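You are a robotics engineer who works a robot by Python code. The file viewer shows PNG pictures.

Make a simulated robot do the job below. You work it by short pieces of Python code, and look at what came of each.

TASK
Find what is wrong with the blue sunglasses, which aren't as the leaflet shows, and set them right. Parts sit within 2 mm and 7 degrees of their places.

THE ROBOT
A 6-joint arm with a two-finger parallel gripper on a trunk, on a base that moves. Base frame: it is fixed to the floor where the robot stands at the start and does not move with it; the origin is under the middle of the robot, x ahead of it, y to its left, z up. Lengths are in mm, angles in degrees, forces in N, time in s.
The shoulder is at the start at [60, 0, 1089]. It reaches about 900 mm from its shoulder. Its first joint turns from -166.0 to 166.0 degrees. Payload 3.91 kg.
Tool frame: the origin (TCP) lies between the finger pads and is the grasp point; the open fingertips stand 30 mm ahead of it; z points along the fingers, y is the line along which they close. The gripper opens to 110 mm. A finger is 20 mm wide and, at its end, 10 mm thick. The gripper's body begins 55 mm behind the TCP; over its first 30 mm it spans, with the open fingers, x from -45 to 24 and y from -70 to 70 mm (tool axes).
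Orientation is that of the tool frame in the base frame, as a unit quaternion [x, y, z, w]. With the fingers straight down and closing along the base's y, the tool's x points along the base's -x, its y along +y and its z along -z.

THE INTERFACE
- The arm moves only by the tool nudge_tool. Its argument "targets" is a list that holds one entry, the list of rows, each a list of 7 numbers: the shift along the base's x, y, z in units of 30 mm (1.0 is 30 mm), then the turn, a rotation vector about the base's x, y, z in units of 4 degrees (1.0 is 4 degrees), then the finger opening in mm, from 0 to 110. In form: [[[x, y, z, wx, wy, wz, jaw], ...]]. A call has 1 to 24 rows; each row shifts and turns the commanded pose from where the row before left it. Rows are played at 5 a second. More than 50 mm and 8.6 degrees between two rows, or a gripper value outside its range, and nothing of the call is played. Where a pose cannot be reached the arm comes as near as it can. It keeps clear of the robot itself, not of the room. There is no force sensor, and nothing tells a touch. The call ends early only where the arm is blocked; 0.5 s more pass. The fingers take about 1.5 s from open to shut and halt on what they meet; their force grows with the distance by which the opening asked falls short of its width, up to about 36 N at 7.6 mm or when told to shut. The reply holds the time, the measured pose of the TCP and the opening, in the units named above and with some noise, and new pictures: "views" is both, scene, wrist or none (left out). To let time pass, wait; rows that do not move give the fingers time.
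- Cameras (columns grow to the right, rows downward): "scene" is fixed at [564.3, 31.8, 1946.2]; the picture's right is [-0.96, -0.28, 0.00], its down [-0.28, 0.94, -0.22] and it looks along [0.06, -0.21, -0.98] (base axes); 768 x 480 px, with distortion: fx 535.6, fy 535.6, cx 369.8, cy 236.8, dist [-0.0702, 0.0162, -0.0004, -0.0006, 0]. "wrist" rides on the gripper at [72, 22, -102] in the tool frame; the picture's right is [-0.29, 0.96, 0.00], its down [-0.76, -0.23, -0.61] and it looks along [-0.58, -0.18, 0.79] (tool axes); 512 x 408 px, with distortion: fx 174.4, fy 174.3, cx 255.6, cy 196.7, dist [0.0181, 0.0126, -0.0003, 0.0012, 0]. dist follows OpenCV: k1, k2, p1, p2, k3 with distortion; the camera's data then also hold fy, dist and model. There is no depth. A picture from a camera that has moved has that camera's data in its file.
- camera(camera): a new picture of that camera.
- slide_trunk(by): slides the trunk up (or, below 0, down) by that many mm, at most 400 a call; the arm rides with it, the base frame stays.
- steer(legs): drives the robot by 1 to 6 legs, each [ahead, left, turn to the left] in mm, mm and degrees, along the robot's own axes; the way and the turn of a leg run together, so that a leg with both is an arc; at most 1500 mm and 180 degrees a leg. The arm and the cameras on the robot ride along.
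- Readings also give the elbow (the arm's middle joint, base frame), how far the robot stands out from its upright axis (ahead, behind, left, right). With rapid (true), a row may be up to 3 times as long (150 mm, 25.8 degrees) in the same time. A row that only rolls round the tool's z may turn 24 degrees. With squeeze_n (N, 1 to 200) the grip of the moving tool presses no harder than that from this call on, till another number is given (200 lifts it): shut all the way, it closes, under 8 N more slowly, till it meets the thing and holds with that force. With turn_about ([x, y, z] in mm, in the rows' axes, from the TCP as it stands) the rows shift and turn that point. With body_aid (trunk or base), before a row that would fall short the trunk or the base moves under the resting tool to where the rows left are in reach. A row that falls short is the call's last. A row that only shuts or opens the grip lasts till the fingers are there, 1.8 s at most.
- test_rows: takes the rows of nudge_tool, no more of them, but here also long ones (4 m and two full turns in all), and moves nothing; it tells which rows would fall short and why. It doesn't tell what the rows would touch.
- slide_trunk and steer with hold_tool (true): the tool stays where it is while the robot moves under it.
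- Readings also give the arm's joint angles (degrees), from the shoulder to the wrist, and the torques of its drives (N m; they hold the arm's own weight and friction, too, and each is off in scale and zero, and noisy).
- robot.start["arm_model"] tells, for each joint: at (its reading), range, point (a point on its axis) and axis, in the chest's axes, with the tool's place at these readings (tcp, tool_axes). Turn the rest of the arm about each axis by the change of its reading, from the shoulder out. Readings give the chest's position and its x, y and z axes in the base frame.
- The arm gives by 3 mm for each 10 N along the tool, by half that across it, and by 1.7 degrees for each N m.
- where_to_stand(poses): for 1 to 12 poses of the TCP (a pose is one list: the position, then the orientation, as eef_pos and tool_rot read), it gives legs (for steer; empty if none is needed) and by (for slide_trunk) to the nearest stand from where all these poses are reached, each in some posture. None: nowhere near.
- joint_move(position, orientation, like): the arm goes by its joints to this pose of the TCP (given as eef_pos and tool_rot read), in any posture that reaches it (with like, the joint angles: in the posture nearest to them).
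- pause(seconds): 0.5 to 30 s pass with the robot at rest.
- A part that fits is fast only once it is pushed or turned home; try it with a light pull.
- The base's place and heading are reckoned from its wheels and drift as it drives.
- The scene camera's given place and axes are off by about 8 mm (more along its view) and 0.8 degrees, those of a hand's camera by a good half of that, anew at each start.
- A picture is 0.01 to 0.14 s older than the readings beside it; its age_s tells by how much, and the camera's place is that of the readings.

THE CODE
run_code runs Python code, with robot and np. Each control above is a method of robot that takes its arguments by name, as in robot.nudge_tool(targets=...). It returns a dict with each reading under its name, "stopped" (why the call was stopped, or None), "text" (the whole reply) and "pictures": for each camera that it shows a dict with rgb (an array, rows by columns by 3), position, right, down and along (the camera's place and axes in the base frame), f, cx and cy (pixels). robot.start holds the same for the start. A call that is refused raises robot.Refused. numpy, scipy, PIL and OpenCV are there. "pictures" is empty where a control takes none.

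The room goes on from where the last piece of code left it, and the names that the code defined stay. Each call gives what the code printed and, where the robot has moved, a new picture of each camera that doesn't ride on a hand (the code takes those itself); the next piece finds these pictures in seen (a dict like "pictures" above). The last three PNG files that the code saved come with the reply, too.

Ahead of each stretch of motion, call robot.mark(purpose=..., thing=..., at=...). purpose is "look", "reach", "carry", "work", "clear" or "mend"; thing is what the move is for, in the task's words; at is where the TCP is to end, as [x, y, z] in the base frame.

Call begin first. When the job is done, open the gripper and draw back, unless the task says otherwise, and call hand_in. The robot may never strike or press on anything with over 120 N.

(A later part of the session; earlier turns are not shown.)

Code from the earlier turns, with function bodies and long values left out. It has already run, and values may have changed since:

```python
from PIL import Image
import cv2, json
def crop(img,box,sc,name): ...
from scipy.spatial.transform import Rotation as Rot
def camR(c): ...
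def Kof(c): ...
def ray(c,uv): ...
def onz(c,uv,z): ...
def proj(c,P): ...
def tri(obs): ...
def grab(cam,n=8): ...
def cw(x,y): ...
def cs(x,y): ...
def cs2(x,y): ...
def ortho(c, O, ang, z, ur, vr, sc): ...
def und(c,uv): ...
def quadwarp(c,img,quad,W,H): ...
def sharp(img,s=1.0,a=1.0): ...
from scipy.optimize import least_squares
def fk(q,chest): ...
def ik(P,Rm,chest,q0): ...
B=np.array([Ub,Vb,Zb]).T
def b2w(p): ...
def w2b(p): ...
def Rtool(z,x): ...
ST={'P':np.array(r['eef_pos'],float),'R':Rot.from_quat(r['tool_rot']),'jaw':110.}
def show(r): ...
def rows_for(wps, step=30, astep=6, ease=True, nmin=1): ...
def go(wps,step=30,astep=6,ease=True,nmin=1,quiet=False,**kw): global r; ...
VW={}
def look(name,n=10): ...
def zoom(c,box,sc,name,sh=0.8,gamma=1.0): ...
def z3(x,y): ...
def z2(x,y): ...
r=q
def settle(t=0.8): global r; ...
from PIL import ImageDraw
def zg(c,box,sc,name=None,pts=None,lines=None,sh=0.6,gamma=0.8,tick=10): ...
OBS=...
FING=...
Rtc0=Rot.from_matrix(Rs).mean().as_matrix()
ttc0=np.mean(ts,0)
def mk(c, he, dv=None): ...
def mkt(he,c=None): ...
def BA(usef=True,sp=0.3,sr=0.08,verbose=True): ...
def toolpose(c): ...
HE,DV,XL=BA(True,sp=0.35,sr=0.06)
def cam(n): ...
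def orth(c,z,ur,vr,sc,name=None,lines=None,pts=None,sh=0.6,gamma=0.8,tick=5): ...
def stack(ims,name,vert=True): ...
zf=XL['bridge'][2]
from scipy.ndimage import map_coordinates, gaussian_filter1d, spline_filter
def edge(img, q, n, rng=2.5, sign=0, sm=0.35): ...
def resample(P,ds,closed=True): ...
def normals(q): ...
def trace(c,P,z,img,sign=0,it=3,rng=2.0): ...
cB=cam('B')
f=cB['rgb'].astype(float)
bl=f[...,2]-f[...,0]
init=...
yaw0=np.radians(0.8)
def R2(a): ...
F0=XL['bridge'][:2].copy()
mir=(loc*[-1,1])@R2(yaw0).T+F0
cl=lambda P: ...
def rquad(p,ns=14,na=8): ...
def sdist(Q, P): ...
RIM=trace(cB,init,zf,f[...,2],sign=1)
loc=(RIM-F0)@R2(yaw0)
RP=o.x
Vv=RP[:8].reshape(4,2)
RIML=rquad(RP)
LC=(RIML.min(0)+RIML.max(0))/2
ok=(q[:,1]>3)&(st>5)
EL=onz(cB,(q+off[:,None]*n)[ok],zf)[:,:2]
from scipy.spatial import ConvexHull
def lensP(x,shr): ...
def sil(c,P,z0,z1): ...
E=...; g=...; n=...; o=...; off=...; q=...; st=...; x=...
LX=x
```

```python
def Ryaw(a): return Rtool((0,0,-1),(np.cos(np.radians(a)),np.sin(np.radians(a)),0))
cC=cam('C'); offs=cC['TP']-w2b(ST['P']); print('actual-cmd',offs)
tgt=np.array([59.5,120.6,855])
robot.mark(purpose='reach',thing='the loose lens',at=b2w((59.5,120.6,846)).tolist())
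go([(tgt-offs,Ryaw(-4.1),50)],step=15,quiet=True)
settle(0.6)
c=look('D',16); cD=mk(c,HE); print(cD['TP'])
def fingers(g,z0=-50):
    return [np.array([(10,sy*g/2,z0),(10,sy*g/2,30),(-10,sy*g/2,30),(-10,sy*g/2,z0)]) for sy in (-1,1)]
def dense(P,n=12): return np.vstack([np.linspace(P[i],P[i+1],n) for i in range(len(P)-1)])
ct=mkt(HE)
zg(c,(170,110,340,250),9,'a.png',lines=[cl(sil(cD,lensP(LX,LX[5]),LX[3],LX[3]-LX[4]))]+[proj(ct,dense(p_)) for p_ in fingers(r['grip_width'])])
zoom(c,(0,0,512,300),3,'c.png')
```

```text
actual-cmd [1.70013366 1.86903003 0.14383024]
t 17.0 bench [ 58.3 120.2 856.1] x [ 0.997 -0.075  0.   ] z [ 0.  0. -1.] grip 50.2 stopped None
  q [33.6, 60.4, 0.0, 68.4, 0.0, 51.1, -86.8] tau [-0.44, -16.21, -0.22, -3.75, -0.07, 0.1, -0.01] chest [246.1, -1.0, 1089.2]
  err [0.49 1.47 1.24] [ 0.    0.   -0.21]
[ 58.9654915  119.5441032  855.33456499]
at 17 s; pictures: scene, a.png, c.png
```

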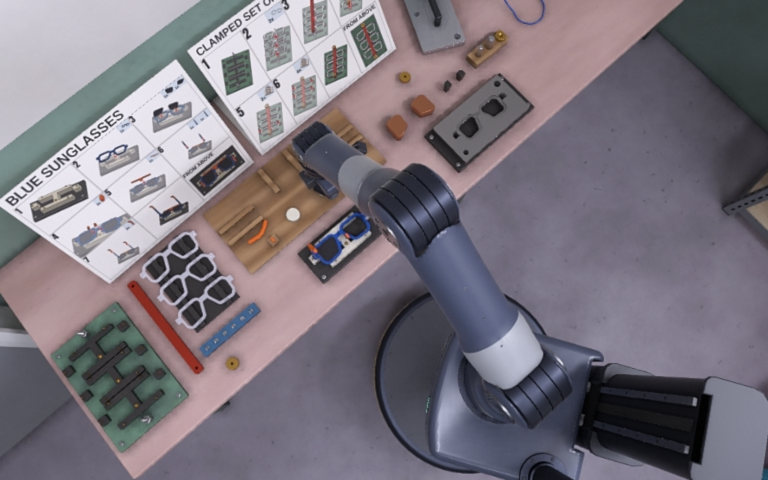

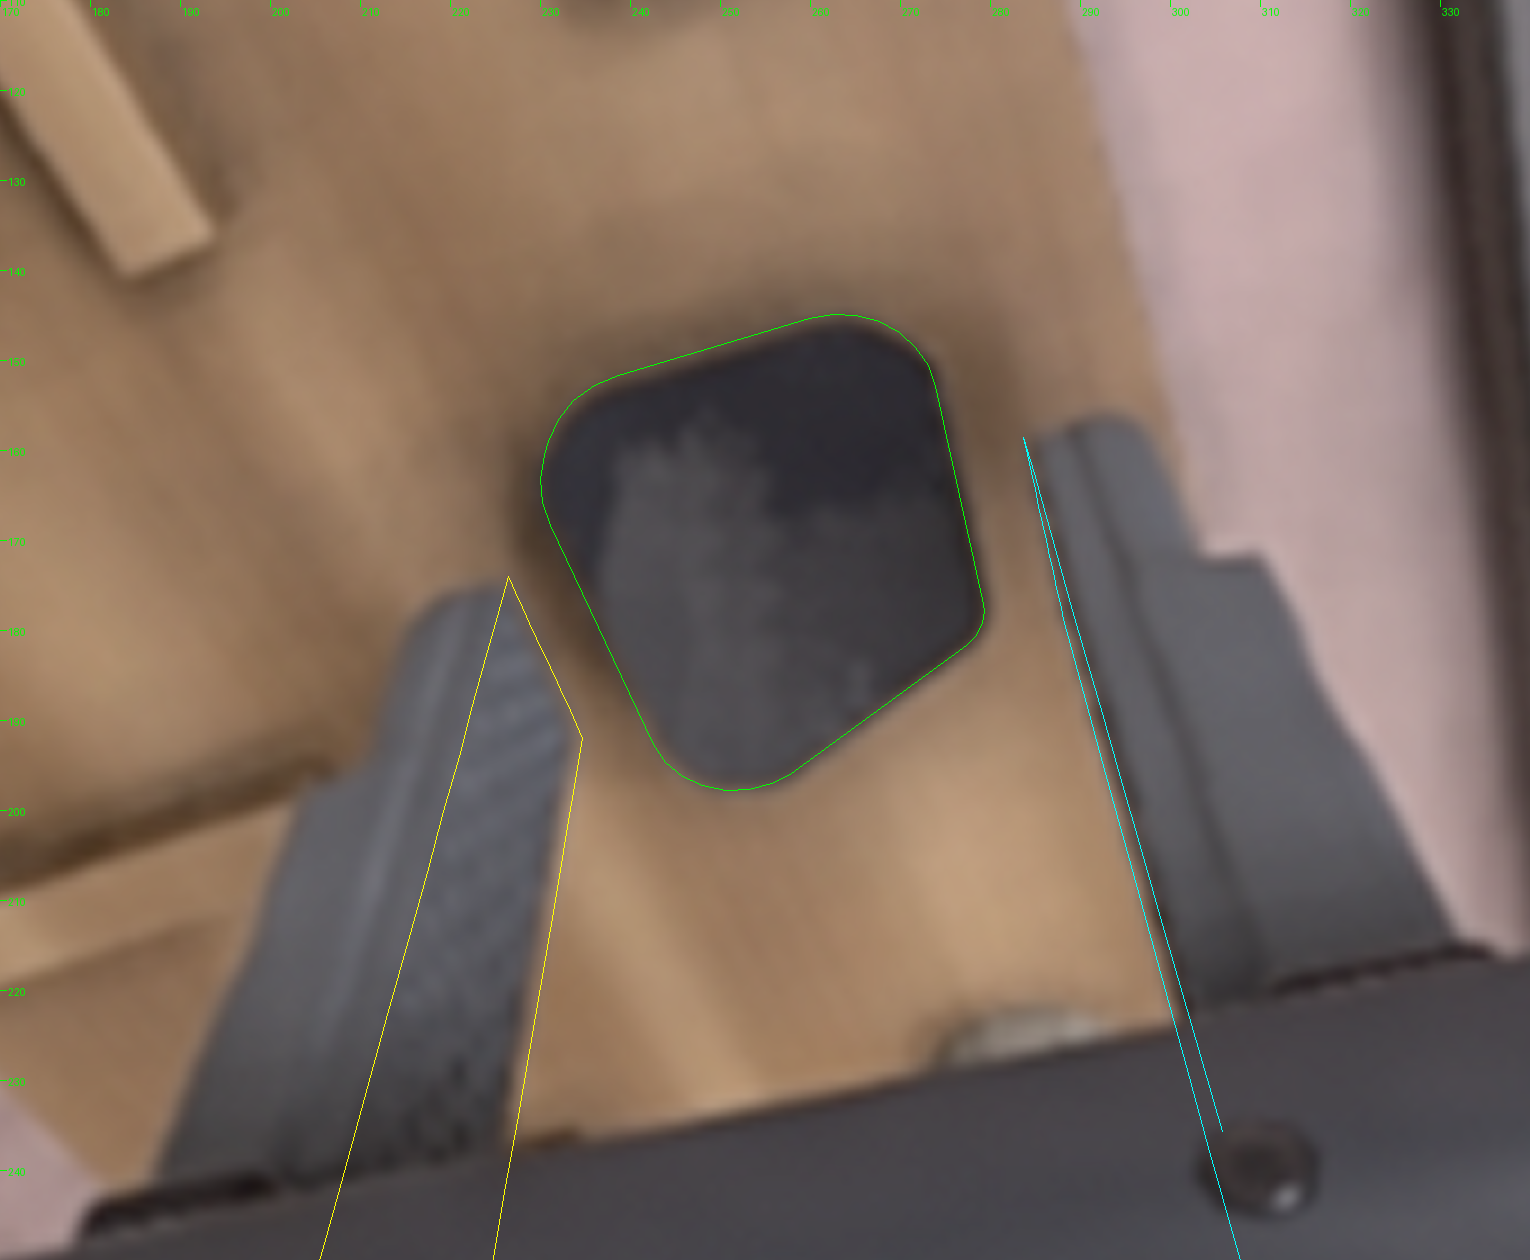

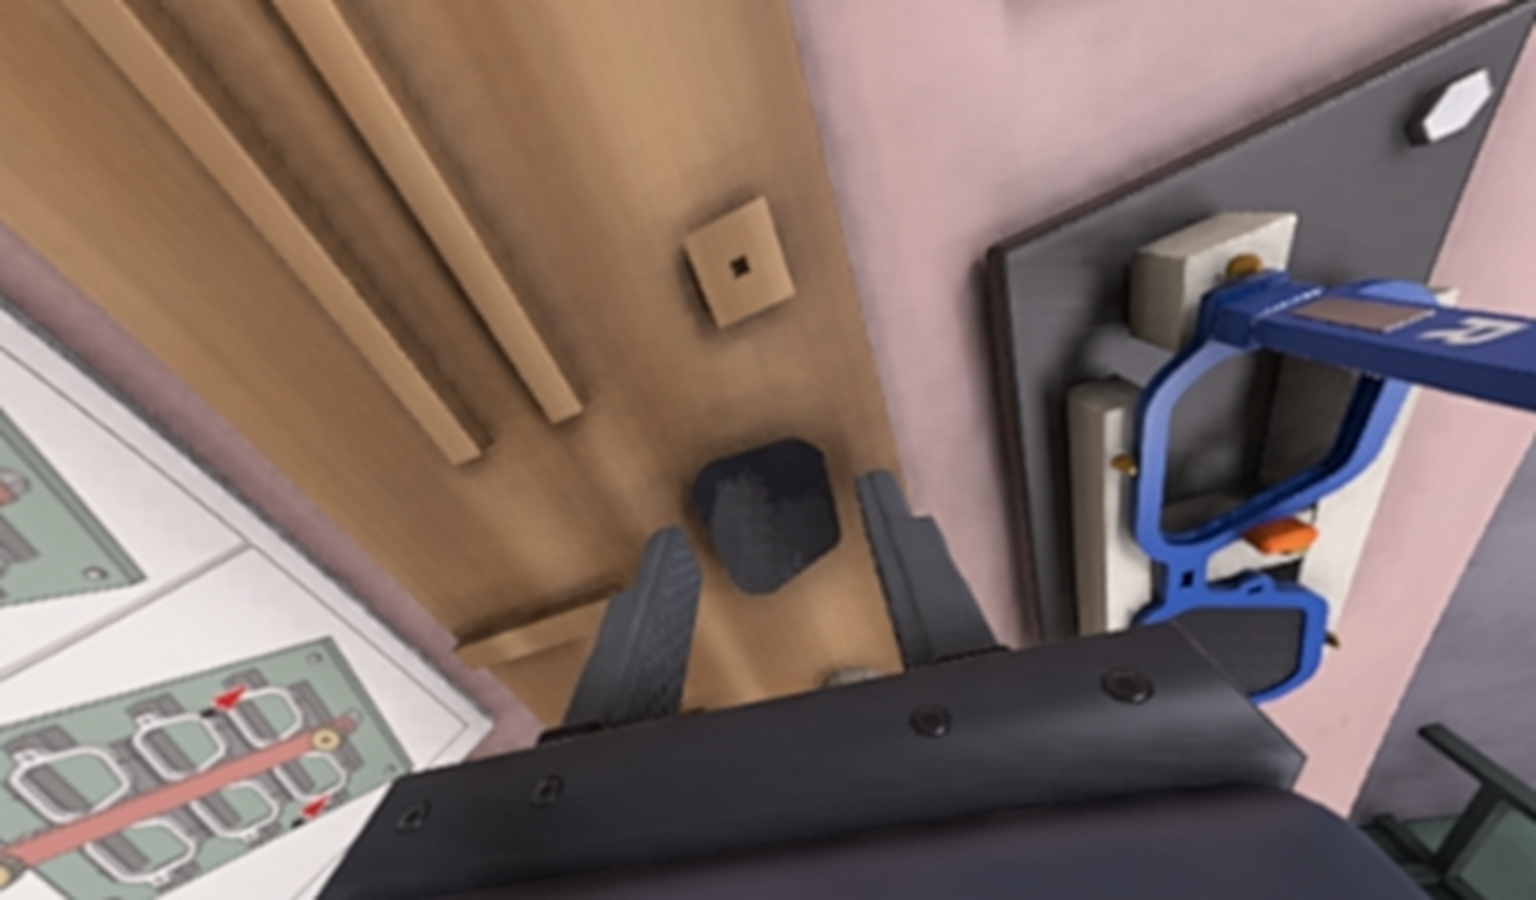

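```python
def patch(c,X,half=5,res=0.25,img=None):
    t=np.arange(-half,half+1e-6,res); uu,vv=np.meshgrid(t,t)
    q=proj(c,np.stack([uu+X[0],vv+X[1],uu*0+X[2]],-1).reshape(-1,3)).reshape(len(t),len(t),2).astype(np.float32)
    return cv2.remap(c['rgb'].astype(np.float32),q[...,0],q[...,1],cv2.INTER_CUBIC)
def match(cref,uvref,X,cnew,half=3.5,srch=2.5):
    Xr=onz(cref,uvref,X[2])[0]
    a=patch(cref,Xr,half); b=patch(cnew,Xr,half+srch)
    m=cv2.matchTemplate(b,a,cv2.TM_CCOEFF_NORMED); i,j=np.unravel_index(m.argmax(),m.shape)
    if i in (0,m.shape[0]-1) or j in (0,m.shape[1]-1): return None,0
    di=0.5*(m[i-1,j]-m[i+1,j])/(m[i-1,j]-2*m[i,j]+m[i+1,j]); dj=0.5*(m[i,j-1]-m[i,j+1])/(m[i,j-1]-2*m[i,j]+m[i,j+1])
    d=(np.array([j+dj,i+di])-(m.shape[0]-1)/2)*0.25
    return proj(cnew,Xr+np.r_[d,0])[0],m[i,j]
def addview(new,ref,names=None,thr=0.9):
    cr=cam(ref); cn=cam(new); OBS.setdefault(new,{})
    for n in (names or OBS[ref]):
        if n not in XL or n not in OBS[ref]: continue
        q=proj(cn,XL[n])[0]
        if not(6<q[0]<506 and 6<q[1]<400): continue
        uv,sc=match(cr,OBS[ref][n],XL[n],cn)
        print(n,None if uv is None else (uv-q).round(2),round(float(sc),3),end=' | ')
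        if sc>thr: OBS[new][n]=tuple(uv)
    print()
addview('D','C')
zg(VW['D'],(120,0,512,250),4,'a.png',pts=list(OBS['D'].values()))
# finger edges
FE=[]
def fedges(name,he=None):
    c=VW[name]; g_=c['r']['grip_width']; ct=mkt(HE); f_=c['rgb'].astype(float); out=[]
    segs={'Lback':[(-10,-1,26),(-10,-1,-25)],'Ltip':[(7,-1,30),(-7,-1,30)]}
    if g_>56: segs['Rback']=[(-10,1,26),(-10,1,-15)]
    if g_>100: segs['Rtip']=[(7,1,30),(-7,1,30)]
    if g_<44: segs['Rfront']=[(10,1,26),(10,1,-20)]
    for k,(a,b) in segs.items():
        P=np.linspace(a,b,24); P[:,1]*=g_/2+0.5; q=proj(ct,P); t=q[-1]-q[0]; t/=np.linalg.norm(t); n=np.tile([t[1],-t[0]],(len(q),1))
        off,st=edge(f_,q,n,1.8); ok=st>12
        out.append((name,g_,k,a,b,(q+off[:,None]*n)[ok]))
    return out
for nme in 'ABCD':
    for e in fedges(nme):
        FE.append(e); 
        P=np.array([e[3],e[4]],float); P[:,1]*=e[1]/2; q=proj(mkt(HE),P); t=q[1]-q[0]; t/=np.linalg.norm(t); d=(e[5]-q[0])@[t[1],-t[0]]
        print(nme,e[1],e[2],len(d),d.round(2)[::3])
```

```text
screwR [1.51 0.81] 0.976 | plBR [ 0.52 -0.9 ] 0.983 | railRB [1.63 0.15] 0.977 | blkBR [ 1.81 -0.45] 0.961 | blkFR [1.42 0.3 ] 0.995 | bridge [0.92 0.48] 0.98 | padhole [1.04 0.75] 0.971 | brass [1.39 0.76] 0.726 | railLB None 0.0 | hhole [0.77 0.24] 0.993 | hFR [ 1.31 -0.08] 0.988 | hFL [0.88 0.25] 0.992 | ped None 0.0 | r1f [0.55 0.23] 0.989 | r1b [ 0.35 -0.07] 0.944 | r2f [0.38 0.3 ] 0.988 | r2b [ 0.12 -0.05] 0.971 | restR None 0.0 | restL None 0.0 | 
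A 110.1 Lback 23 [-0.56 -0.59 -0.74 -0.76 -0.76 -0.8  -0.93 -0.69]
A 110.1 Ltip 24 [-0.19 -0.24 -0.31 -0.21 -0.2  -0.2  -0.25 -0.31]
A 110.1 Rback 24 [ 0.89  0.54  0.77 -0.14  0.97  0.    1.07  1.26]
A 110.1 Rtip 24 [0.3  0.26 0.15 0.21 0.22 0.27 0.22 0.23]
B 110.1 Lback 23 [-0.62 -0.53 -0.56 -0.7  -0.66 -0.63 -0.68 -0.63]
B 110.1 Ltip 24 [-0.17 -0.21 -0.26 -0.2  -0.1  -0.08 -0.09 -0.19]
B 110.1 Rback 24 [0.63 0.56 0.91 0.94 1.02 1.09 1.08 1.13]
B 110.1 Rtip 24 [0.19 0.3  0.35 0.39 0.46 0.43 0.31 0.34]
C 61.3 Lback 21 [-0.92 -1.05 -1.09 -1.05 -1.23 -1.07 -1.08]
C 61.3 Ltip 24 [-0.48 -0.47 -0.53 -0.46 -0.43 -0.52 -0.52 -0.67]
C 61.3 Rback 24 [1.02 0.61 0.67 1.09 0.67 1.42 0.93 0.96]
D 50.2 Lback 23 [-1.08 -0.99 -0.88 -0.9  -1.   -1.21 -1.06 -0.98]
D 50.2 Ltip 6 [-0.72 -0.43]
at 17 s; pictures: a.png
```

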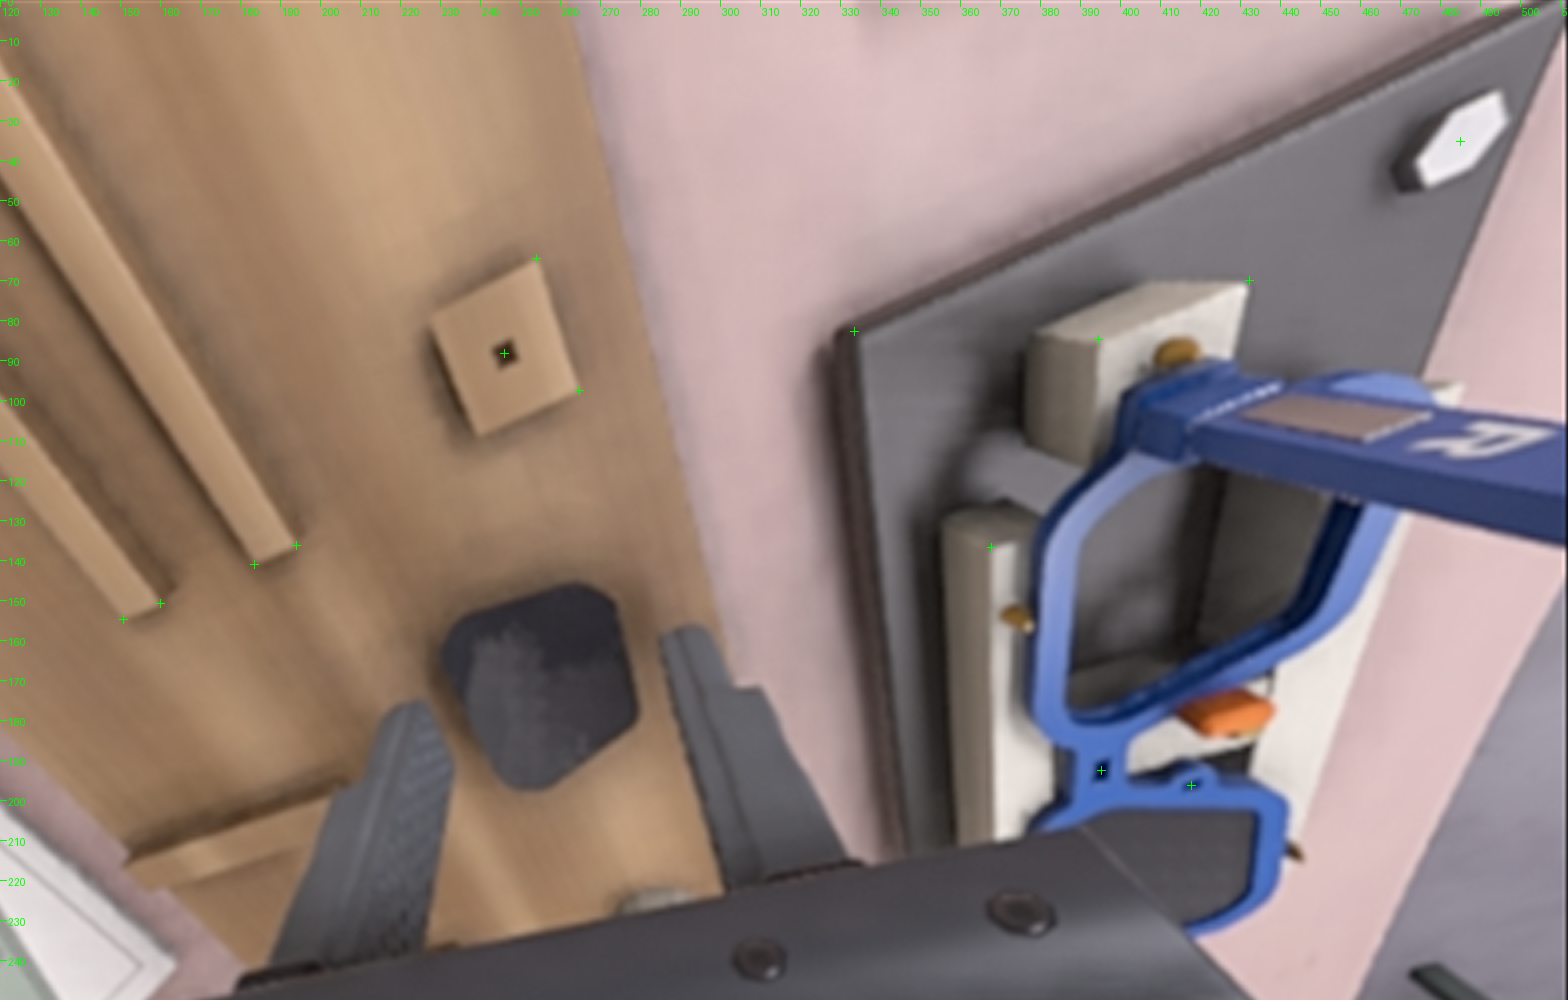

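```python
def lens_edges(nme,x):
    c=cam(nme); f_=c['rgb'].astype(float); q=resample(sil(c,lensP(x,x[5]),x[3],x[3]-x[4]),1.5); n=normals(q)
    off,st=edge(f_[...,0],q,n,2.0,1); return (q+off[:,None]*n)[st>12]
LE={k:lens_edges(k,LX) for k in 'ABCD'}; print({k:len(v) for k,v in LE.items()})
PLANES=[['blkBR','blkFR','railLB','railRB'],['plBR','plFR'],['r1b','r1f','r2b','r2f'],['hFL','hFR','hhole'],['bridge','padhole'],['restL','restR']]
FZ=np.zeros(3)
def BA2(sp=0.35,sr=0.06,verbose=True,lens=True):
    global HE,DV,XL,LX,FZ
    views=list(OBS); names=sorted({n for v in OBS for n in OBS[v] if sum(n in OBS[w_] for w_ in OBS)>1})
    X0=[XL[n] if n in XL else tri([(cam(v),np.array(OBS[v][n])) for v in views if n in OBS[v]])[0] for n in names]
    nv=len(views)
    def f(x,det=False):
        he=x[:6]; fz=x[6:9]; lx=x[9:15]; dv=x[15:15+6*nv].reshape(-1,6); X=dict(zip(names,x[15+6*nv:].reshape(-1,3))); res=[];D={}
        for i,v in enumerate(views):
            c=mk(VW[v],he,dv[i]); ns=[n for n in OBS[v] if n in X]
            e=proj(c,[X[n] for n in ns])-np.array([OBS[v][n] for n in ns]); res.append(e.ravel()/0.25); D[v]=dict(zip(ns,e.round(1).tolist()))
            k=2 if v=='A' else 1
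            res.append(dv[i]/np.array([sp]*3+[sr]*3)/k)
            if v in LE:
                e=sdist(LE[v],sil(c,lensP(lx,lx[5]),lx[3],lx[3]-lx[4])); res.append(e/0.5); D['l'+v]=np.round([e.mean(),e.std()],2)
        for pl in PLANES:
            z=np.array([X[n][2] for n in pl if n in X]); res.append((z-z.mean())/0.15)
        ct=mkt(he); D['f']=[]
        for nme,g_,k,a,b,pts in FE:
            if len(pts)<8: continue
            P=np.array([a,b],float); P[:,1]*=g_/2+fz[2]
            if 'tip' in k: P[:,2]+=fz[0]
            else: P[:,0]*=1+fz[1]/10
            q=proj(ct,np.linspace(P[0],P[1],2)); t=q[1]-q[0]; t/=np.linalg.norm(t); d=(pts-q[0])@[t[1],-t[0]]; res.append(d/0.5); D['f'].append(round(d.mean(),2))
        e=proj(ct,[(sx*(10+fz[1]),sy*(g/2+fz[2]),30+fz[0]) for g,sx,sy,_ in FING])-np.array([q[3] for q in FING]); res.append(e.ravel()/0.5)
        res.append(fz/np.array([0.3,0.5,0.5])); res.append(he/np.array([4,4,4,.5,.5,.5])); res.append([(lx[4]-3)/1.0]); res.append((lx-LX)/10)
        return (he,fz,lx,dict(zip(views,dv)),X,D) if det else np.concatenate(res)
    o=least_squares(f,np.r_[HE,FZ,LX,np.ravel([DV.get(v,np.zeros(6)) for v in views]),np.ravel(X0)],loss='soft_l1',max_nfev=25)
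    HE,FZ,LX,DV,XL,D=f(o.x,True); C=np.linalg.inv(o.jac.T@o.jac); sd=np.sqrt(np.diag(C))
    print('cost',round(o.cost,1),'he',HE.round(2),'sd',sd[:6].round(2),'fz',FZ.round(2),sd[6:9].round(2),'lens',LX.round(2),sd[9:15].round(2))
    for v in DV: print(v,DV[v].round(2),cam(v)['TP'].round(2),D.get('l'+v))
    if verbose:
        for n in XL: print(n,XL[n].round(1),[D[v].get(n) for v in views])
    print('fing',D['f'])
np.set_printoptions(suppress=True,linewidth=160)
OBS['D'].pop('plBR')
BA2()
```

```text
{'A': 42, 'B': 55, 'C': 75, 'D': 86}
cost 72.8 he [ 4.52  1.25  0.55  0.16  0.43 -0.  ] sd [0.33 0.29 0.47 0.07 0.12 0.1 ] fz [-0.   -0.42  0.88] [0.3  0.14 0.11] lens [ 57.65 120.31  -0.26 818.44   2.47   0.32] [0.27 0.32 0.33 0.81 0.47 0.13]
B [-0.08  0.1   0.14 -0.02 -0.    0.01] [ 25.91  80.29 905.49] [0.23 0.34]
C [-0.2  -0.24  0.27  0.02  0.02 -0.03] [ 49.45 119.59 895.26] [-0.04  0.13]
A [ 0.47 -0.21 -0.15  0.   -0.05  0.02] [  25.59   -8.91 1030.42] [0.15 0.33]
D [ 0.17  0.17 -0.62 -0.02 -0.01  0.01] [ 59.14 119.71 854.72] [-0.06  0.2 ]
blkBR [ 91.3  18.9 830.6] [[-0.5, 0.1], [0.2, -0.1], None, [-0.0, 0.7]]
blkFR [ 91.2   0.8 830.6] [[0.0, 0.0], [-0.0, -0.1], None, [0.0, 0.1]]
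brass [  7.9 -12.9 833.8] [[0.1, 0.1], [0.2, -0.3], [0.3, -0.0], None]
bridge [  7.8  14.1 835.4] [[-0.0, -0.1], [-0.0, 0.0], [-0.3, 0.0], [-0.0, 0.1]]
hFL [112.4  93.8 813.8] [[-0.4, 0.1], [0.0, 0.1], None, [-0.0, 0.1]]
hFR [132.5  94.4 813.9] [[-0.0, -0.9], [0.1, 0.0], None, [-0.2, -0.0]]
hhole [122.5 104.2 813.8] [None, [-0.0, -0.0], [0.1, 0.0], [0.0, -0.0]]
padhole [ -2.9  -3.2 835.4] [[0.1, 0.0], [0.1, 0.0], [-0.2, 0.0], [-0.0, -0.1]]
ped [-38.3 120.1 812.7] [None, [-0.0, 0.0], [-0.1, -0.1], None]
plBR [101.7  45.8 810. ] [[-0.6, -0.2], [-0.2, 0.1], None, None]
plFR [102.1 -42.1 810. ] [[-0.2, 0.0], [-0.0, 0.1], None, None]
r1b [107.  167.4 814. ] [[0.4, 0.0], [-0.0, -0.2], None, [0.1, 0.0]]
r1f [107.1 157.3 814. ] [[-0.2, 0.1], [0.1, 0.0], None, [-0.0, 0.1]]
r2b [106.8 201.3 814.1] [[0.4, -0.2], [-0.3, -0.0], None, [0.1, -0.1]]
r2f [107.  191.5 814. ] [[-0.4, 0.1], [0.0, 0.1], None, [0.0, 0.0]]
railLB [-49.3  32.3 830.7] [None, [-0.1, -0.0], [-0.0, -0.2], None]
railRB [ 64.4  33.4 830.7] [[-0.6, -0.4], [-0.1, 0.1], [-0.3, -0.4], [-0.4, 0.1]]
restL [ 36.6 183.8 814.2] [[0.1, -0.0], [-0.0, -0.1], None, None]
restR [ 48.3 184.1 814.2] [[-0.3, -0.1], [-0.1, 0.3], None, None]
screwR [ 92.5 -32.6 813.8] [[0.2, 0.1], [-0.0, 0.1], [0.1, -0.1], [0.0, -0.2]]
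fing [np.float64(-0.02), np.float64(-0.02), np.float64(-0.08), np.float64(-0.07), np.float64(0.06), np.float64(0.06), np.float64(0.04), np.float64(0.05), np.float64(-0.09), np.float64(-0.0), np.float64(0.01), np.float64(0.02)]
at 17 s; pictures: none, as the robot has not moved
```

```python
def circ(x,n=60): a=np.linspace(0,2*np.pi,n,endpoint=False); return np.c_[x[0]+x[3]*np.cos(a),x[1]+x[3]*np.sin(a),np.full(n,x[2])]
x=np.array([-38.3,120.1,813,15.5])
for it in range(3):
    E={}
    for nme in 'ABC':
        c=cam(nme); f_=c['rgb'].astype(float); q=proj(c,circ(x)); n=normals(q); n*=np.sign(((q-q.mean(0))*n).sum(1).mean())
        off,st=edge(f_[...,2],q,n,2.0,-1); e=(q+off[:,None]*n); ok=st>15
        if nme=='B': ok&=e[:,0]<320
        E[nme]=(c,e[ok])
    o=least_squares(lambda x:np.concatenate([sdist(e,proj(c,circ(x)))*(0.5 if k=='A' else 1) for k,(c,e) in E.items()]),x,loss='soft_l1',f_scale=0.2); x=o.x; print(x.round(2),np.std(o.fun))
stack([zg(E[k][0],bx,14,lines=[cl(proj(E[k][0],circ(x)))]) for k,bx in [('B',(298,145,335,182)),('C',(256,190,294,227)),('A',(286,156,323,193))]],'a.png',False)
def both(k,bx): 
    c=cam(k); P=lensP(LX,LX[5]); return zg(c,bx,12,gamma=0.6,lines=[cl(proj(c,np.c_[P,np.full(len(P),LX[3])]))])
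stack([both('B',(215,160,272,210)),both('D',(224,140,284,202))],'b.png',False)
stack([zg(cam('B'),(215,160,272,210),12,gamma=0.6,sh=1.2),zg(cam('D'),(224,140,284,202),12,gamma=0.6,sh=1.2)],'c.png',False)
```

```text
[-38.38 120.03 813.68  15.2 ] 0.08763445108315138
[-38.39 120.03 813.66  15.19] 0.08653223620464756
[-38.38 120.02 813.67  15.19] 0.08663375970777243
at 17 s; pictures: a.png, b.png, c.png
```

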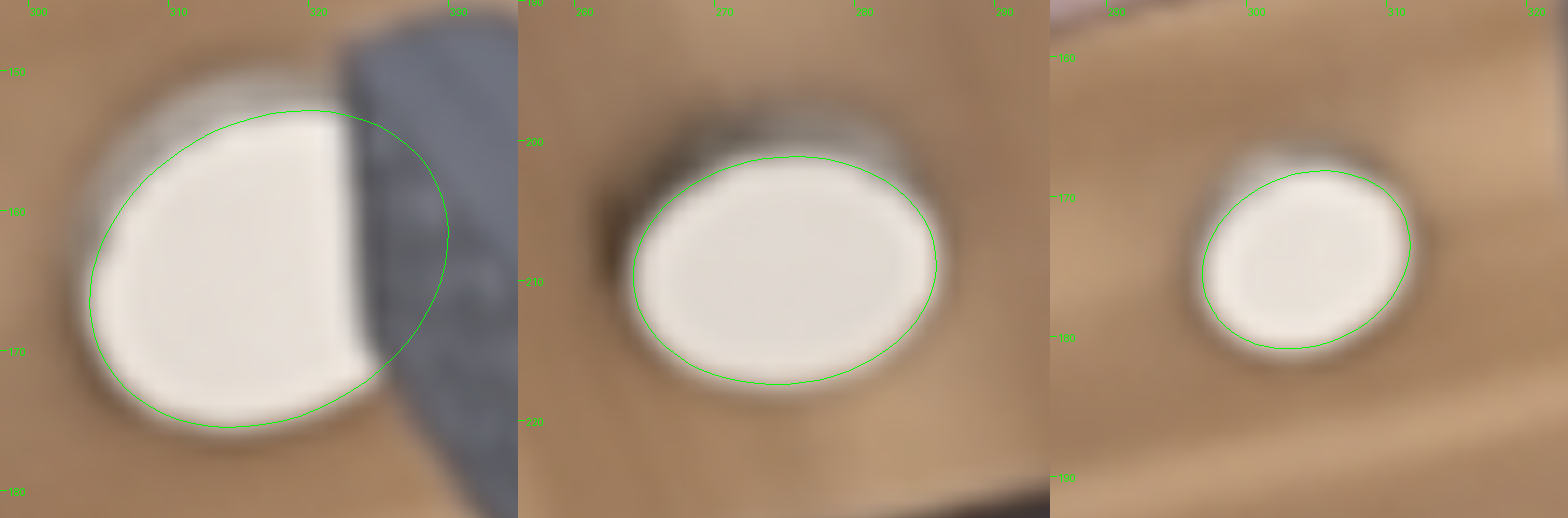

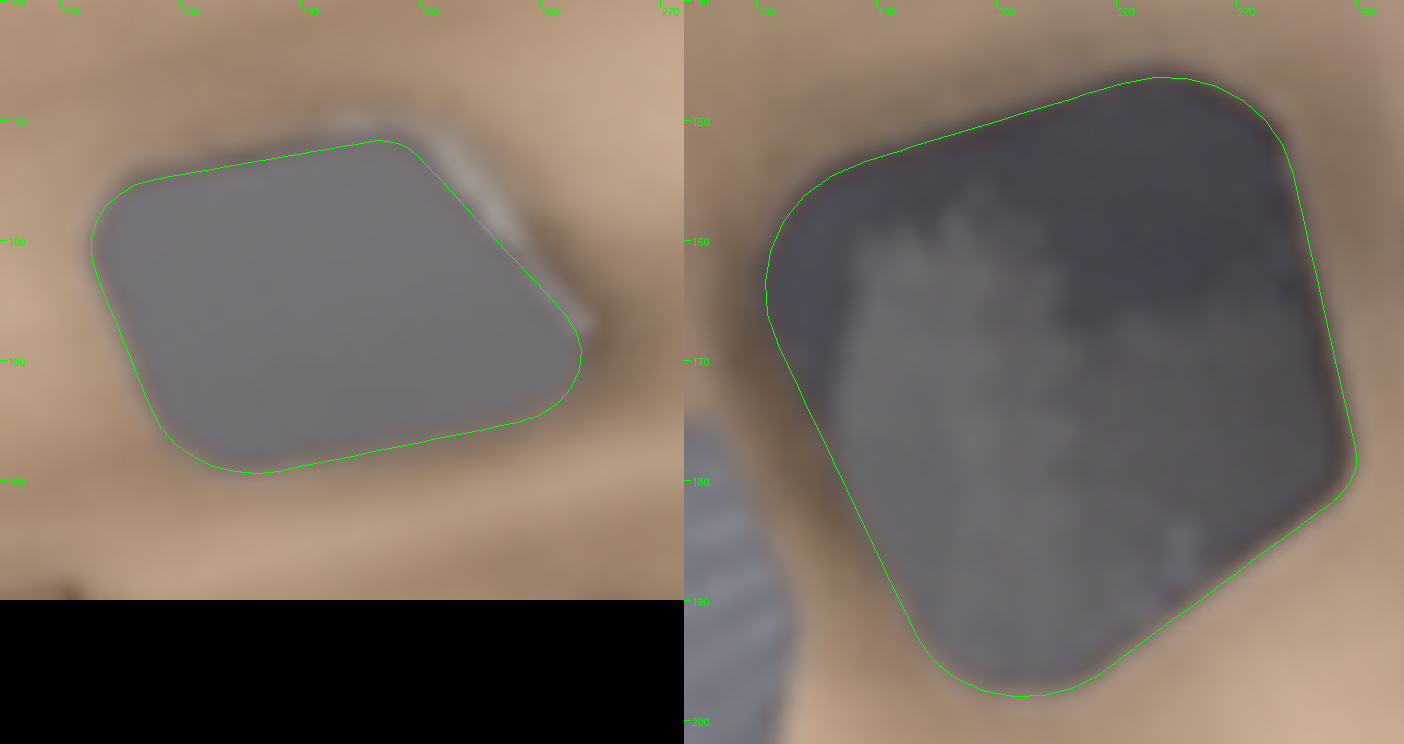

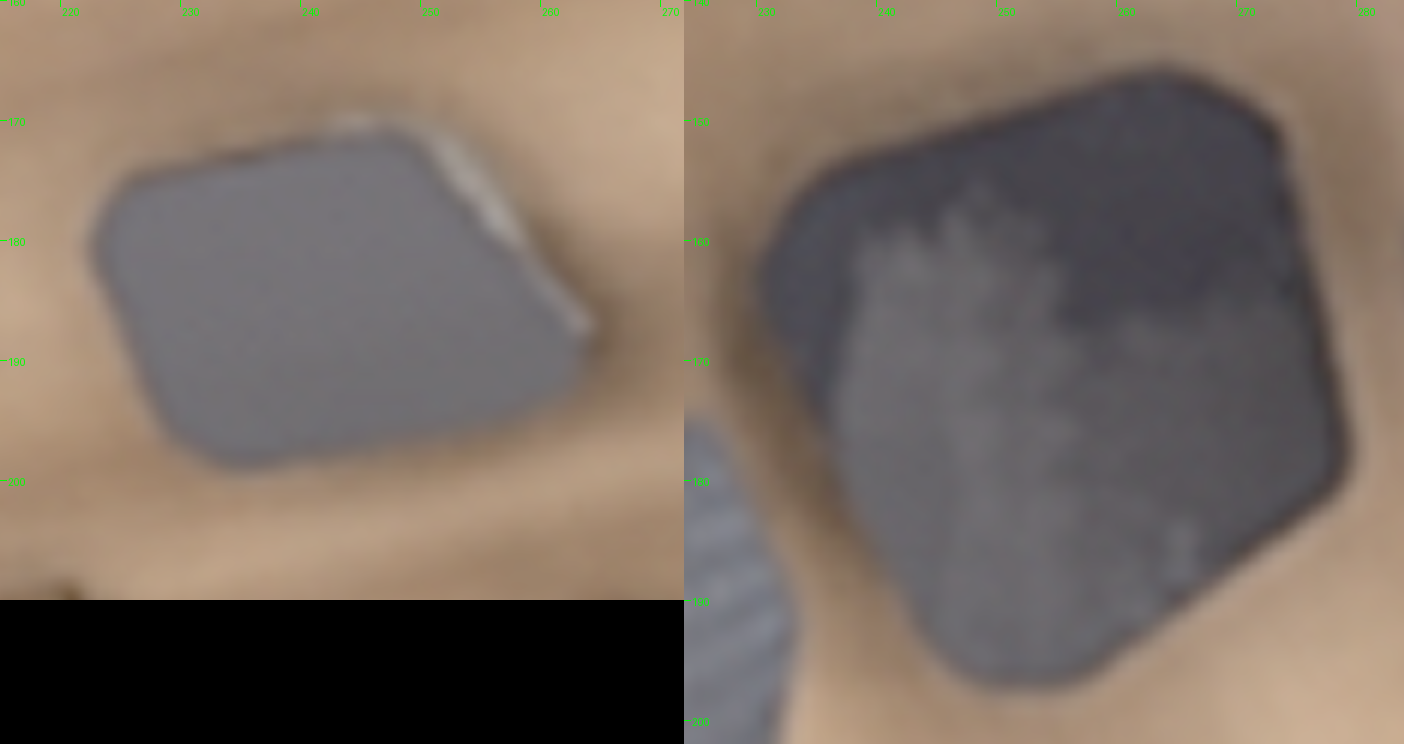

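```python
def farB(e):
    return e[((e[:,1]>190)&(e[:,0]<260))|(e[:,0]<229)&(e[:,1]>180)]
LE2=dict(LE); LE2['B']=farB(LE['B']); LE2.pop('A')
CC={k:cam(k) for k in LE2}
for zb in (813.8,None):
    def g(x):
        z0=zb if zb else x[3]-x[4]
        return np.r_[np.concatenate([sdist(e,sil(CC[k],lensP(x,x[5]),x[3],z0)) for k,e in LE2.items()]),(x[4]-3)*0.01]
    o=least_squares(g,LX,loss='soft_l1',f_scale=0.2); print(o.x.round(2),np.std(o.fun),o.cost)
```

```text
[ 57.3  120.36  -0.49 818.3    3.     0.5 ] 0.3803358670662695 6.131683275824954
[ 57.83 120.37   0.04 818.33   1.     0.2 ] 0.20550585332267768 1.6751945932889813
at 17 s; pictures: none, as the robot has not moved
```

```python
def rel(d,dR=None,jaw=None,**kw):
    Rm=None if dR is None else (Rot.from_rotvec(B@np.radians(dR))*ST['R']).as_matrix()
    return go([(w2b(ST['P'])+np.array(d,float),Rm,jaw)],**kw)
def locate(new,ref,names=None,thr=0.9,sr=0.06,sp=0.5,quiet=False):
    # pose of one view against the known landmarks
    DV.pop(new,None); cr=cam(ref); ob={}
    for it in range(2):
        cn=cam(new); ob={}
        for n in (names or OBS[ref]):
            if n not in XL or n not in OBS[ref]: continue
            q=proj(cn,XL[n])[0]
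            if not(6<q[0]<506 and 6<q[1]<400): continue
            uv,sc=match(cr,OBS[ref][n],XL[n],cn)
            if sc>thr: ob[n]=uv
        e0={n:(proj(cr,XL[n])[0]-OBS[ref][n]) for n in ob}
        def f(dv): return np.r_[np.ravel([proj(mk(VW[new],HE,dv),XL[n])[0]-ob[n]-e0[n] for n in ob])/0.2,dv/np.array([sp]*3+[sr]*3)]
        o=least_squares(f,np.zeros(6),loss='soft_l1'); DV[new]=o.x
    OBS[new]={n:tuple(v) for n,v in ob.items()}
    c=cam(new); print(new,'n',len(ob),'rms',(np.std(o.fun[:-6])*0.2).round(2),'dv',o.x.round(2),'TP',c['TP'].round(2),'cmd',w2b(VW[new]['cmd'][0]).round(2),'x',c['TR'][:,0].round(4),'z',c['TR'][:,2].round(4))
    return c
rel((0.25,0.85,-8.7),(0,0,0.4),jaw=46,step=4,quiet=True)
settle(0.5)
c=look('E',12); cE=locate('E','D')
zg(c,(190,130,330,240),9,'a.png',lines=[cl(proj(cE,np.c_[lensP(LX,LX[5]),np.full(88,LX[3])]))])
```

```text
t 18.4 bench [ 58.1 120.9 848. ] x [ 0.998 -0.069  0.001] z [ 0.001 -0.003 -1.   ] grip 45.8 stopped None
  q [33.6, 61.6, 0.0, 67.6, -0.1, 50.9, -87.0] tau [-0.3, -16.72, 0.0, -3.71, -0.05, 0.13, -0.01] chest [246.1, -1.0, 1089.2]
  err [0.04 1.32 1.84] [-0.16 -0.04 -0.25]
E n 12 rms 0.13 dv [ 0.16  0.62 -0.38  0.05 -0.01 -0.02] TP [ 58.73 121.81 846.87] cmd [ 58.05 119.58 846.16] x [ 0.9976 -0.0686  0.0015] z [ 0.0013 -0.003  -1.    ]
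at 18 s; pictures: scene, a.png
```

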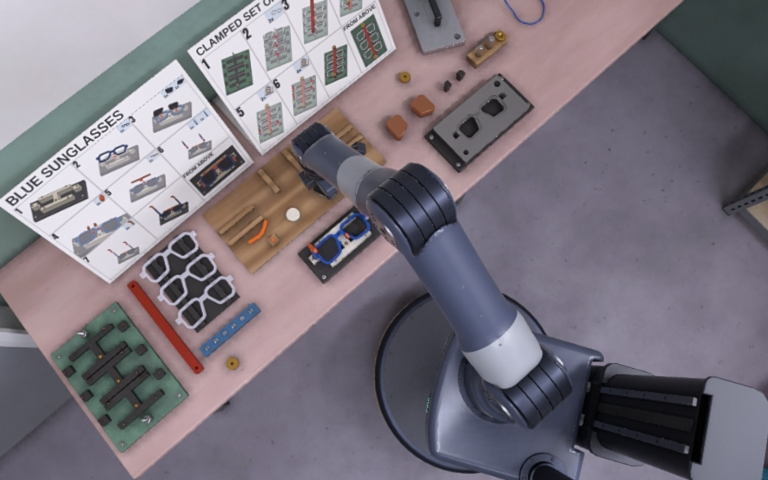

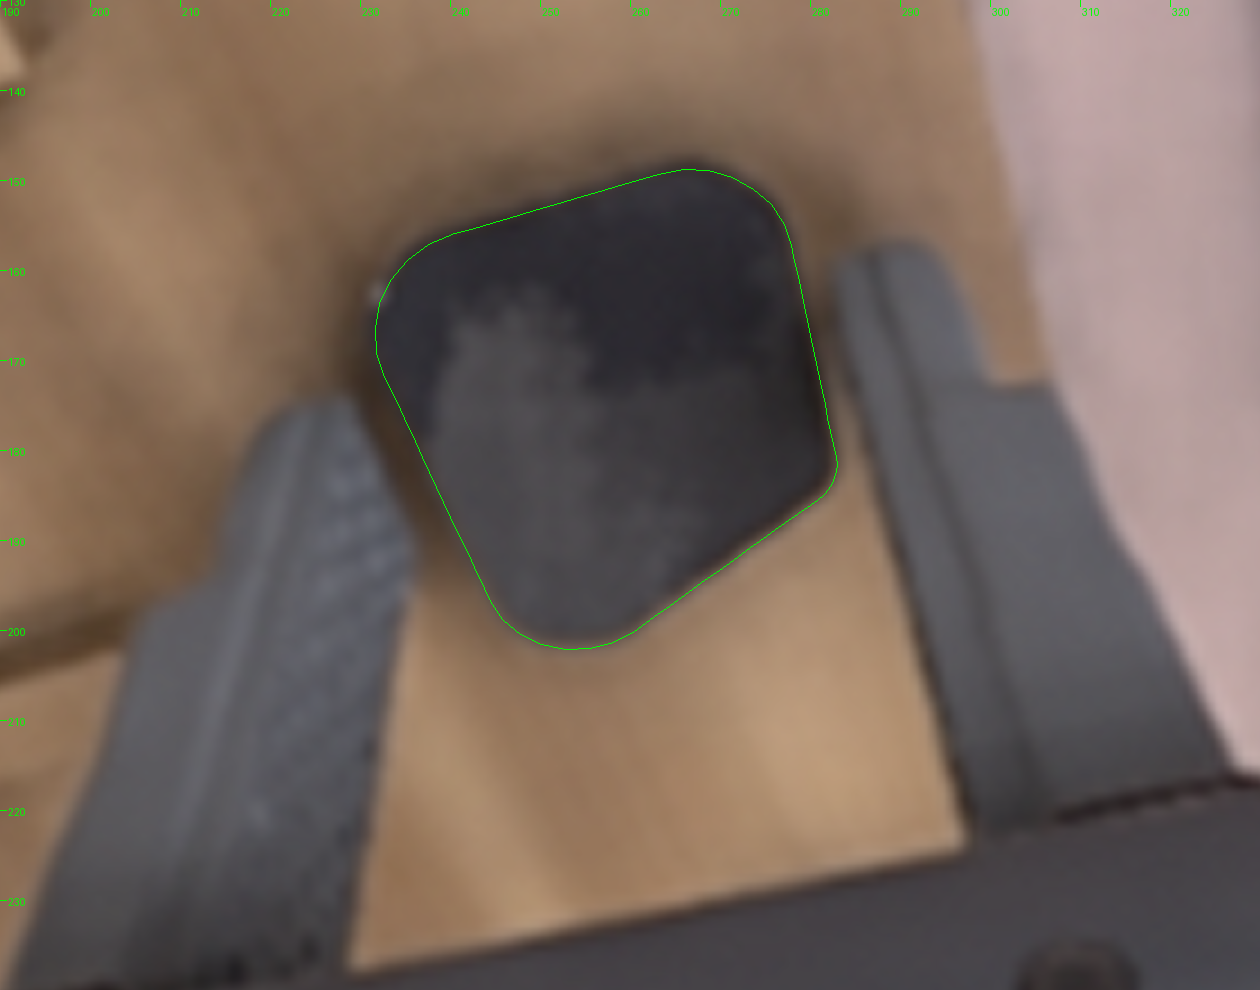

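```python
rel((0.5,-1.2,-1.0),quiet=True)
settle(0.5)
c=look('F',12); cF=locate('F','D')
```

```text
t 19.6 bench [ 59.7 120.6 847.2] x [ 0.998 -0.069  0.001] z [ 0.001 -0.003 -1.   ] grip 45.8 stopped None
  q [33.7, 61.6, 0.0, 67.9, -0.1, 50.7, -87.2] tau [-0.32, -16.45, -0.01, -3.73, -0.03, 0.14, -0.02] chest [246.1, -1.0, 1089.2]
  err [1.14 2.23 2.04] [-0.16 -0.04 -0.25]
F n 12 rms 0.11 dv [-0.17  0.31 -0.6   0.03 -0.   -0.05] TP [ 60.03 120.64 846.2 ] cmd [ 58.55 118.38 845.16] x [ 0.9976 -0.0687  0.0013] z [ 0.0011 -0.0035 -1.    ]
at 20 s; pictures: scene
```

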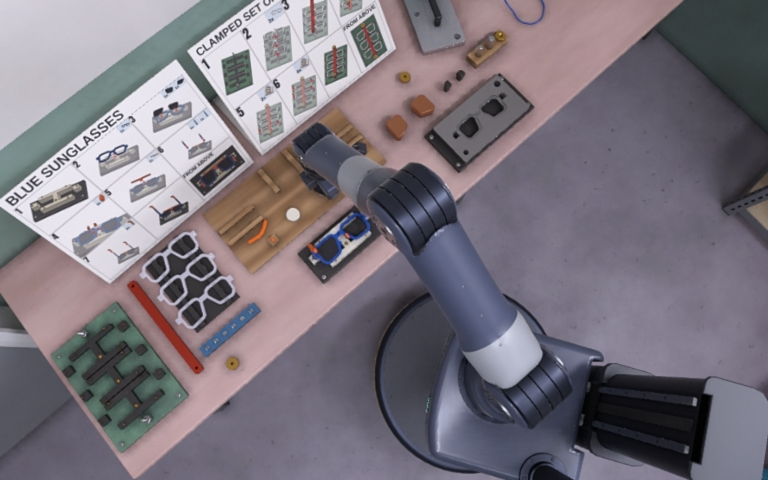

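```python
def jaw(j,n=1,**kw):
    global r
    r=robot.nudge_tool(targets=[[[0,0,0,0,0,0,float(j)]]*n],**kw); ST['jaw']=float(j); show(r); return r
jaw(0,2,squeeze_n=12)
c=look('G',12); cG=locate('G','D')
zg(c,(190,130,330,240),9,'a.png',lines=[cl(proj(cG,np.c_[lensP(LX,LX[5]),np.full(88,LX[3])]))])
```

```text
t 20.5 bench [ 59.8 120.2 847.3] x [ 0.998 -0.069 -0.005] z [-0.005 -0.001 -1.   ] grip 39.3 stopped None
  q [33.8, 61.5, 0.0, 68.1, 0.4, 50.4, -87.6] tau [-0.02, -16.7, -0.03, -3.49, 0.03, 0.06, -0.04] chest [246.0, -1.0, 1089.2]
G n 12 rms 0.12 dv [-0.11  0.29 -0.3  -0.   -0.01 -0.03] TP [ 60.02 120.3  846.29] cmd [ 58.55 118.38 845.16] x [ 0.9976 -0.0692 -0.0054] z [-0.0054 -0.0006 -1.    ]
at 21 s; pictures: scene, a.png
```

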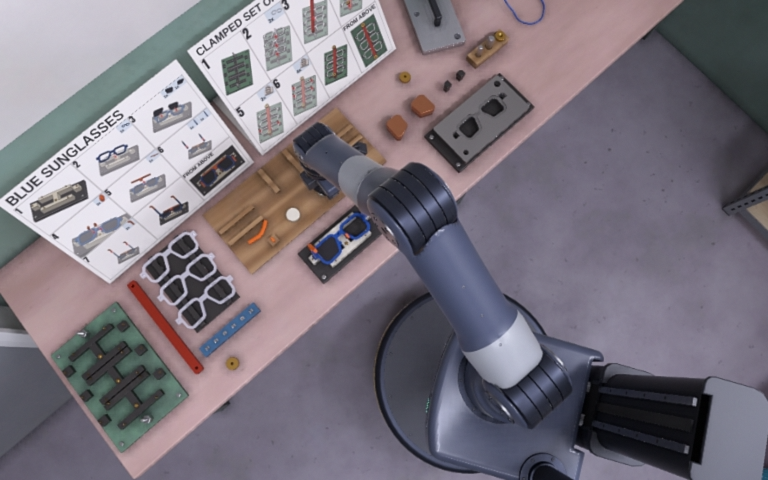

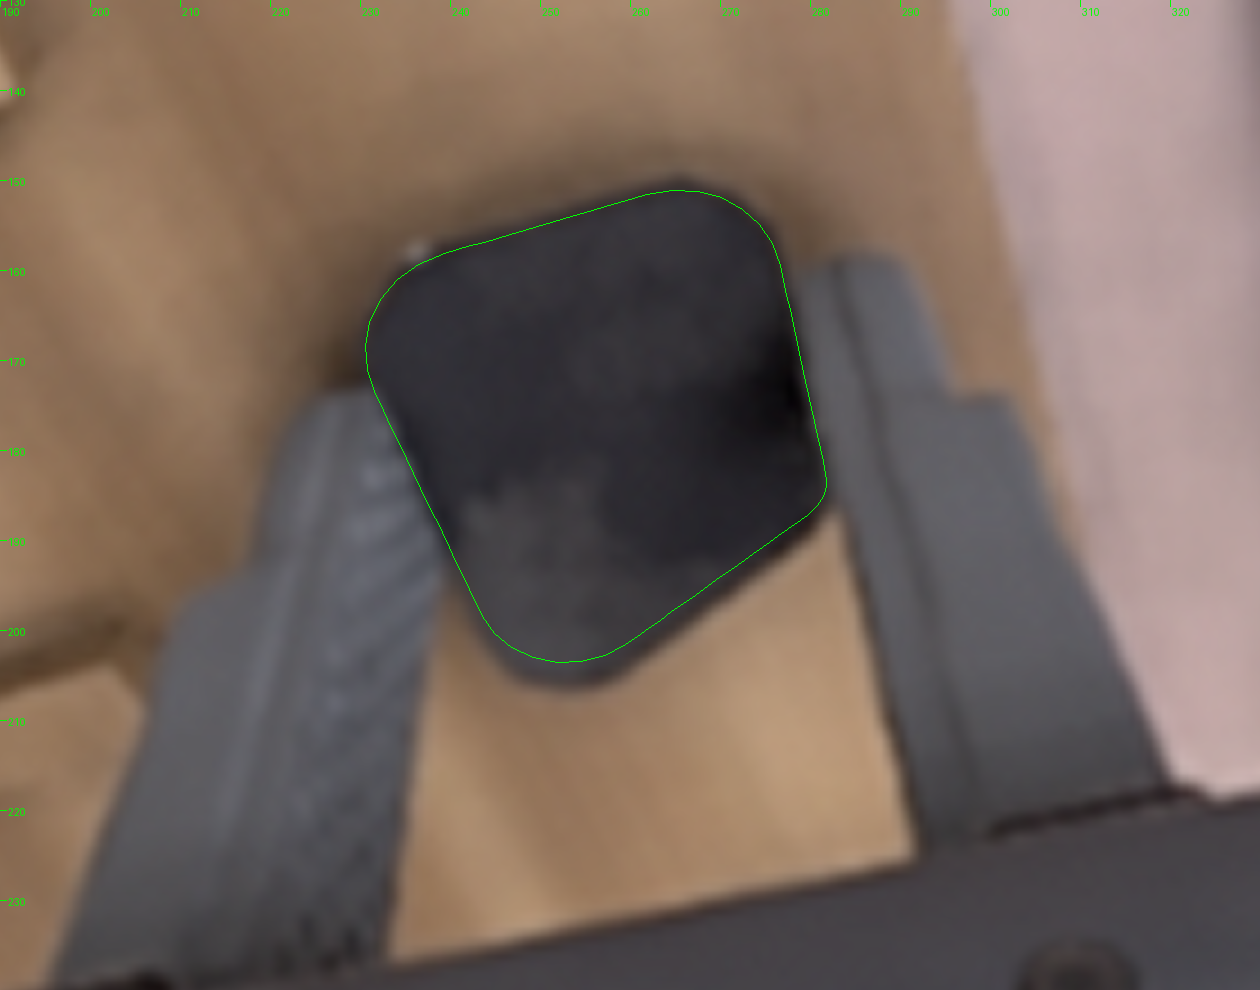

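```python
def lens3(x,shr=0.2,dz=0):
    P=RIML-LC; P=P-shr*normals(P); P=np.c_[P,np.full(len(P),dz)]
    return Rot.from_rotvec(np.radians(x[3:6])).apply(P)+x[:3]
def lsil(c,x,shr=0.2,th=1.0):
    q=proj(c,np.vstack([lens3(x,shr),lens3(x,shr,-th)])); return q[ConvexHull(q).vertices]
def fitlens(c,x0,mask=None,prior=(3,3,3,5,10,5),it=4,thr=6):
    x=np.array(x0,float); f_=c['rgb'].astype(float)
    for k in range(it):
        q=resample(lsil(c,x),1.0); n=normals(q); off,st=edge(f_.mean(2),q,n,3.0 if k==0 else 1.5,1); e=q+off[:,None]*n; ok=st>thr
        if mask is not None: ok&=mask(e)
        e=e[ok]
        o=least_squares(lambda x:np.r_[sdist(e,lsil(c,x))/0.3,(x-x0)/np.array(prior)],x,loss='soft_l1'); x=o.x
    sd=np.sqrt(np.diag(np.linalg.inv(o.jac.T@o.jac)))
    print('lens',x.round(2),'sd',sd.round(2),'n',len(e),'rms',(np.std(o.fun[:-6])*0.3).round(2)); return x,e
xF,eF=fitlens(cF,[57.8,120.4,818.3,0,0,0])
xG,eG=fitlens(cG,[57.8,120.4,818.8,0,5,0])
stack([zg(cc,(215,140,305,215),9,lines=[cl(lsil(cc,xx))],pts=ee[::2],gamma=0.6) for cc,xx,ee in [(cF,xF,eF),(cG,xG,eG)]],'a.png',False)
```

```text
lens [ 61.94 119.66 825.88  -0.98  -5.95   1.9 ] sd [0.2  0.08 0.37 0.4  0.3  0.31] n 141 rms 0.44
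lens [ 57.66 120.24 819.89   0.64   8.91  -0.81] sd [0.14 0.06 0.26 0.5  0.4  0.2 ] n 164 rms 0.24
at 21 s; pictures: a.png
```

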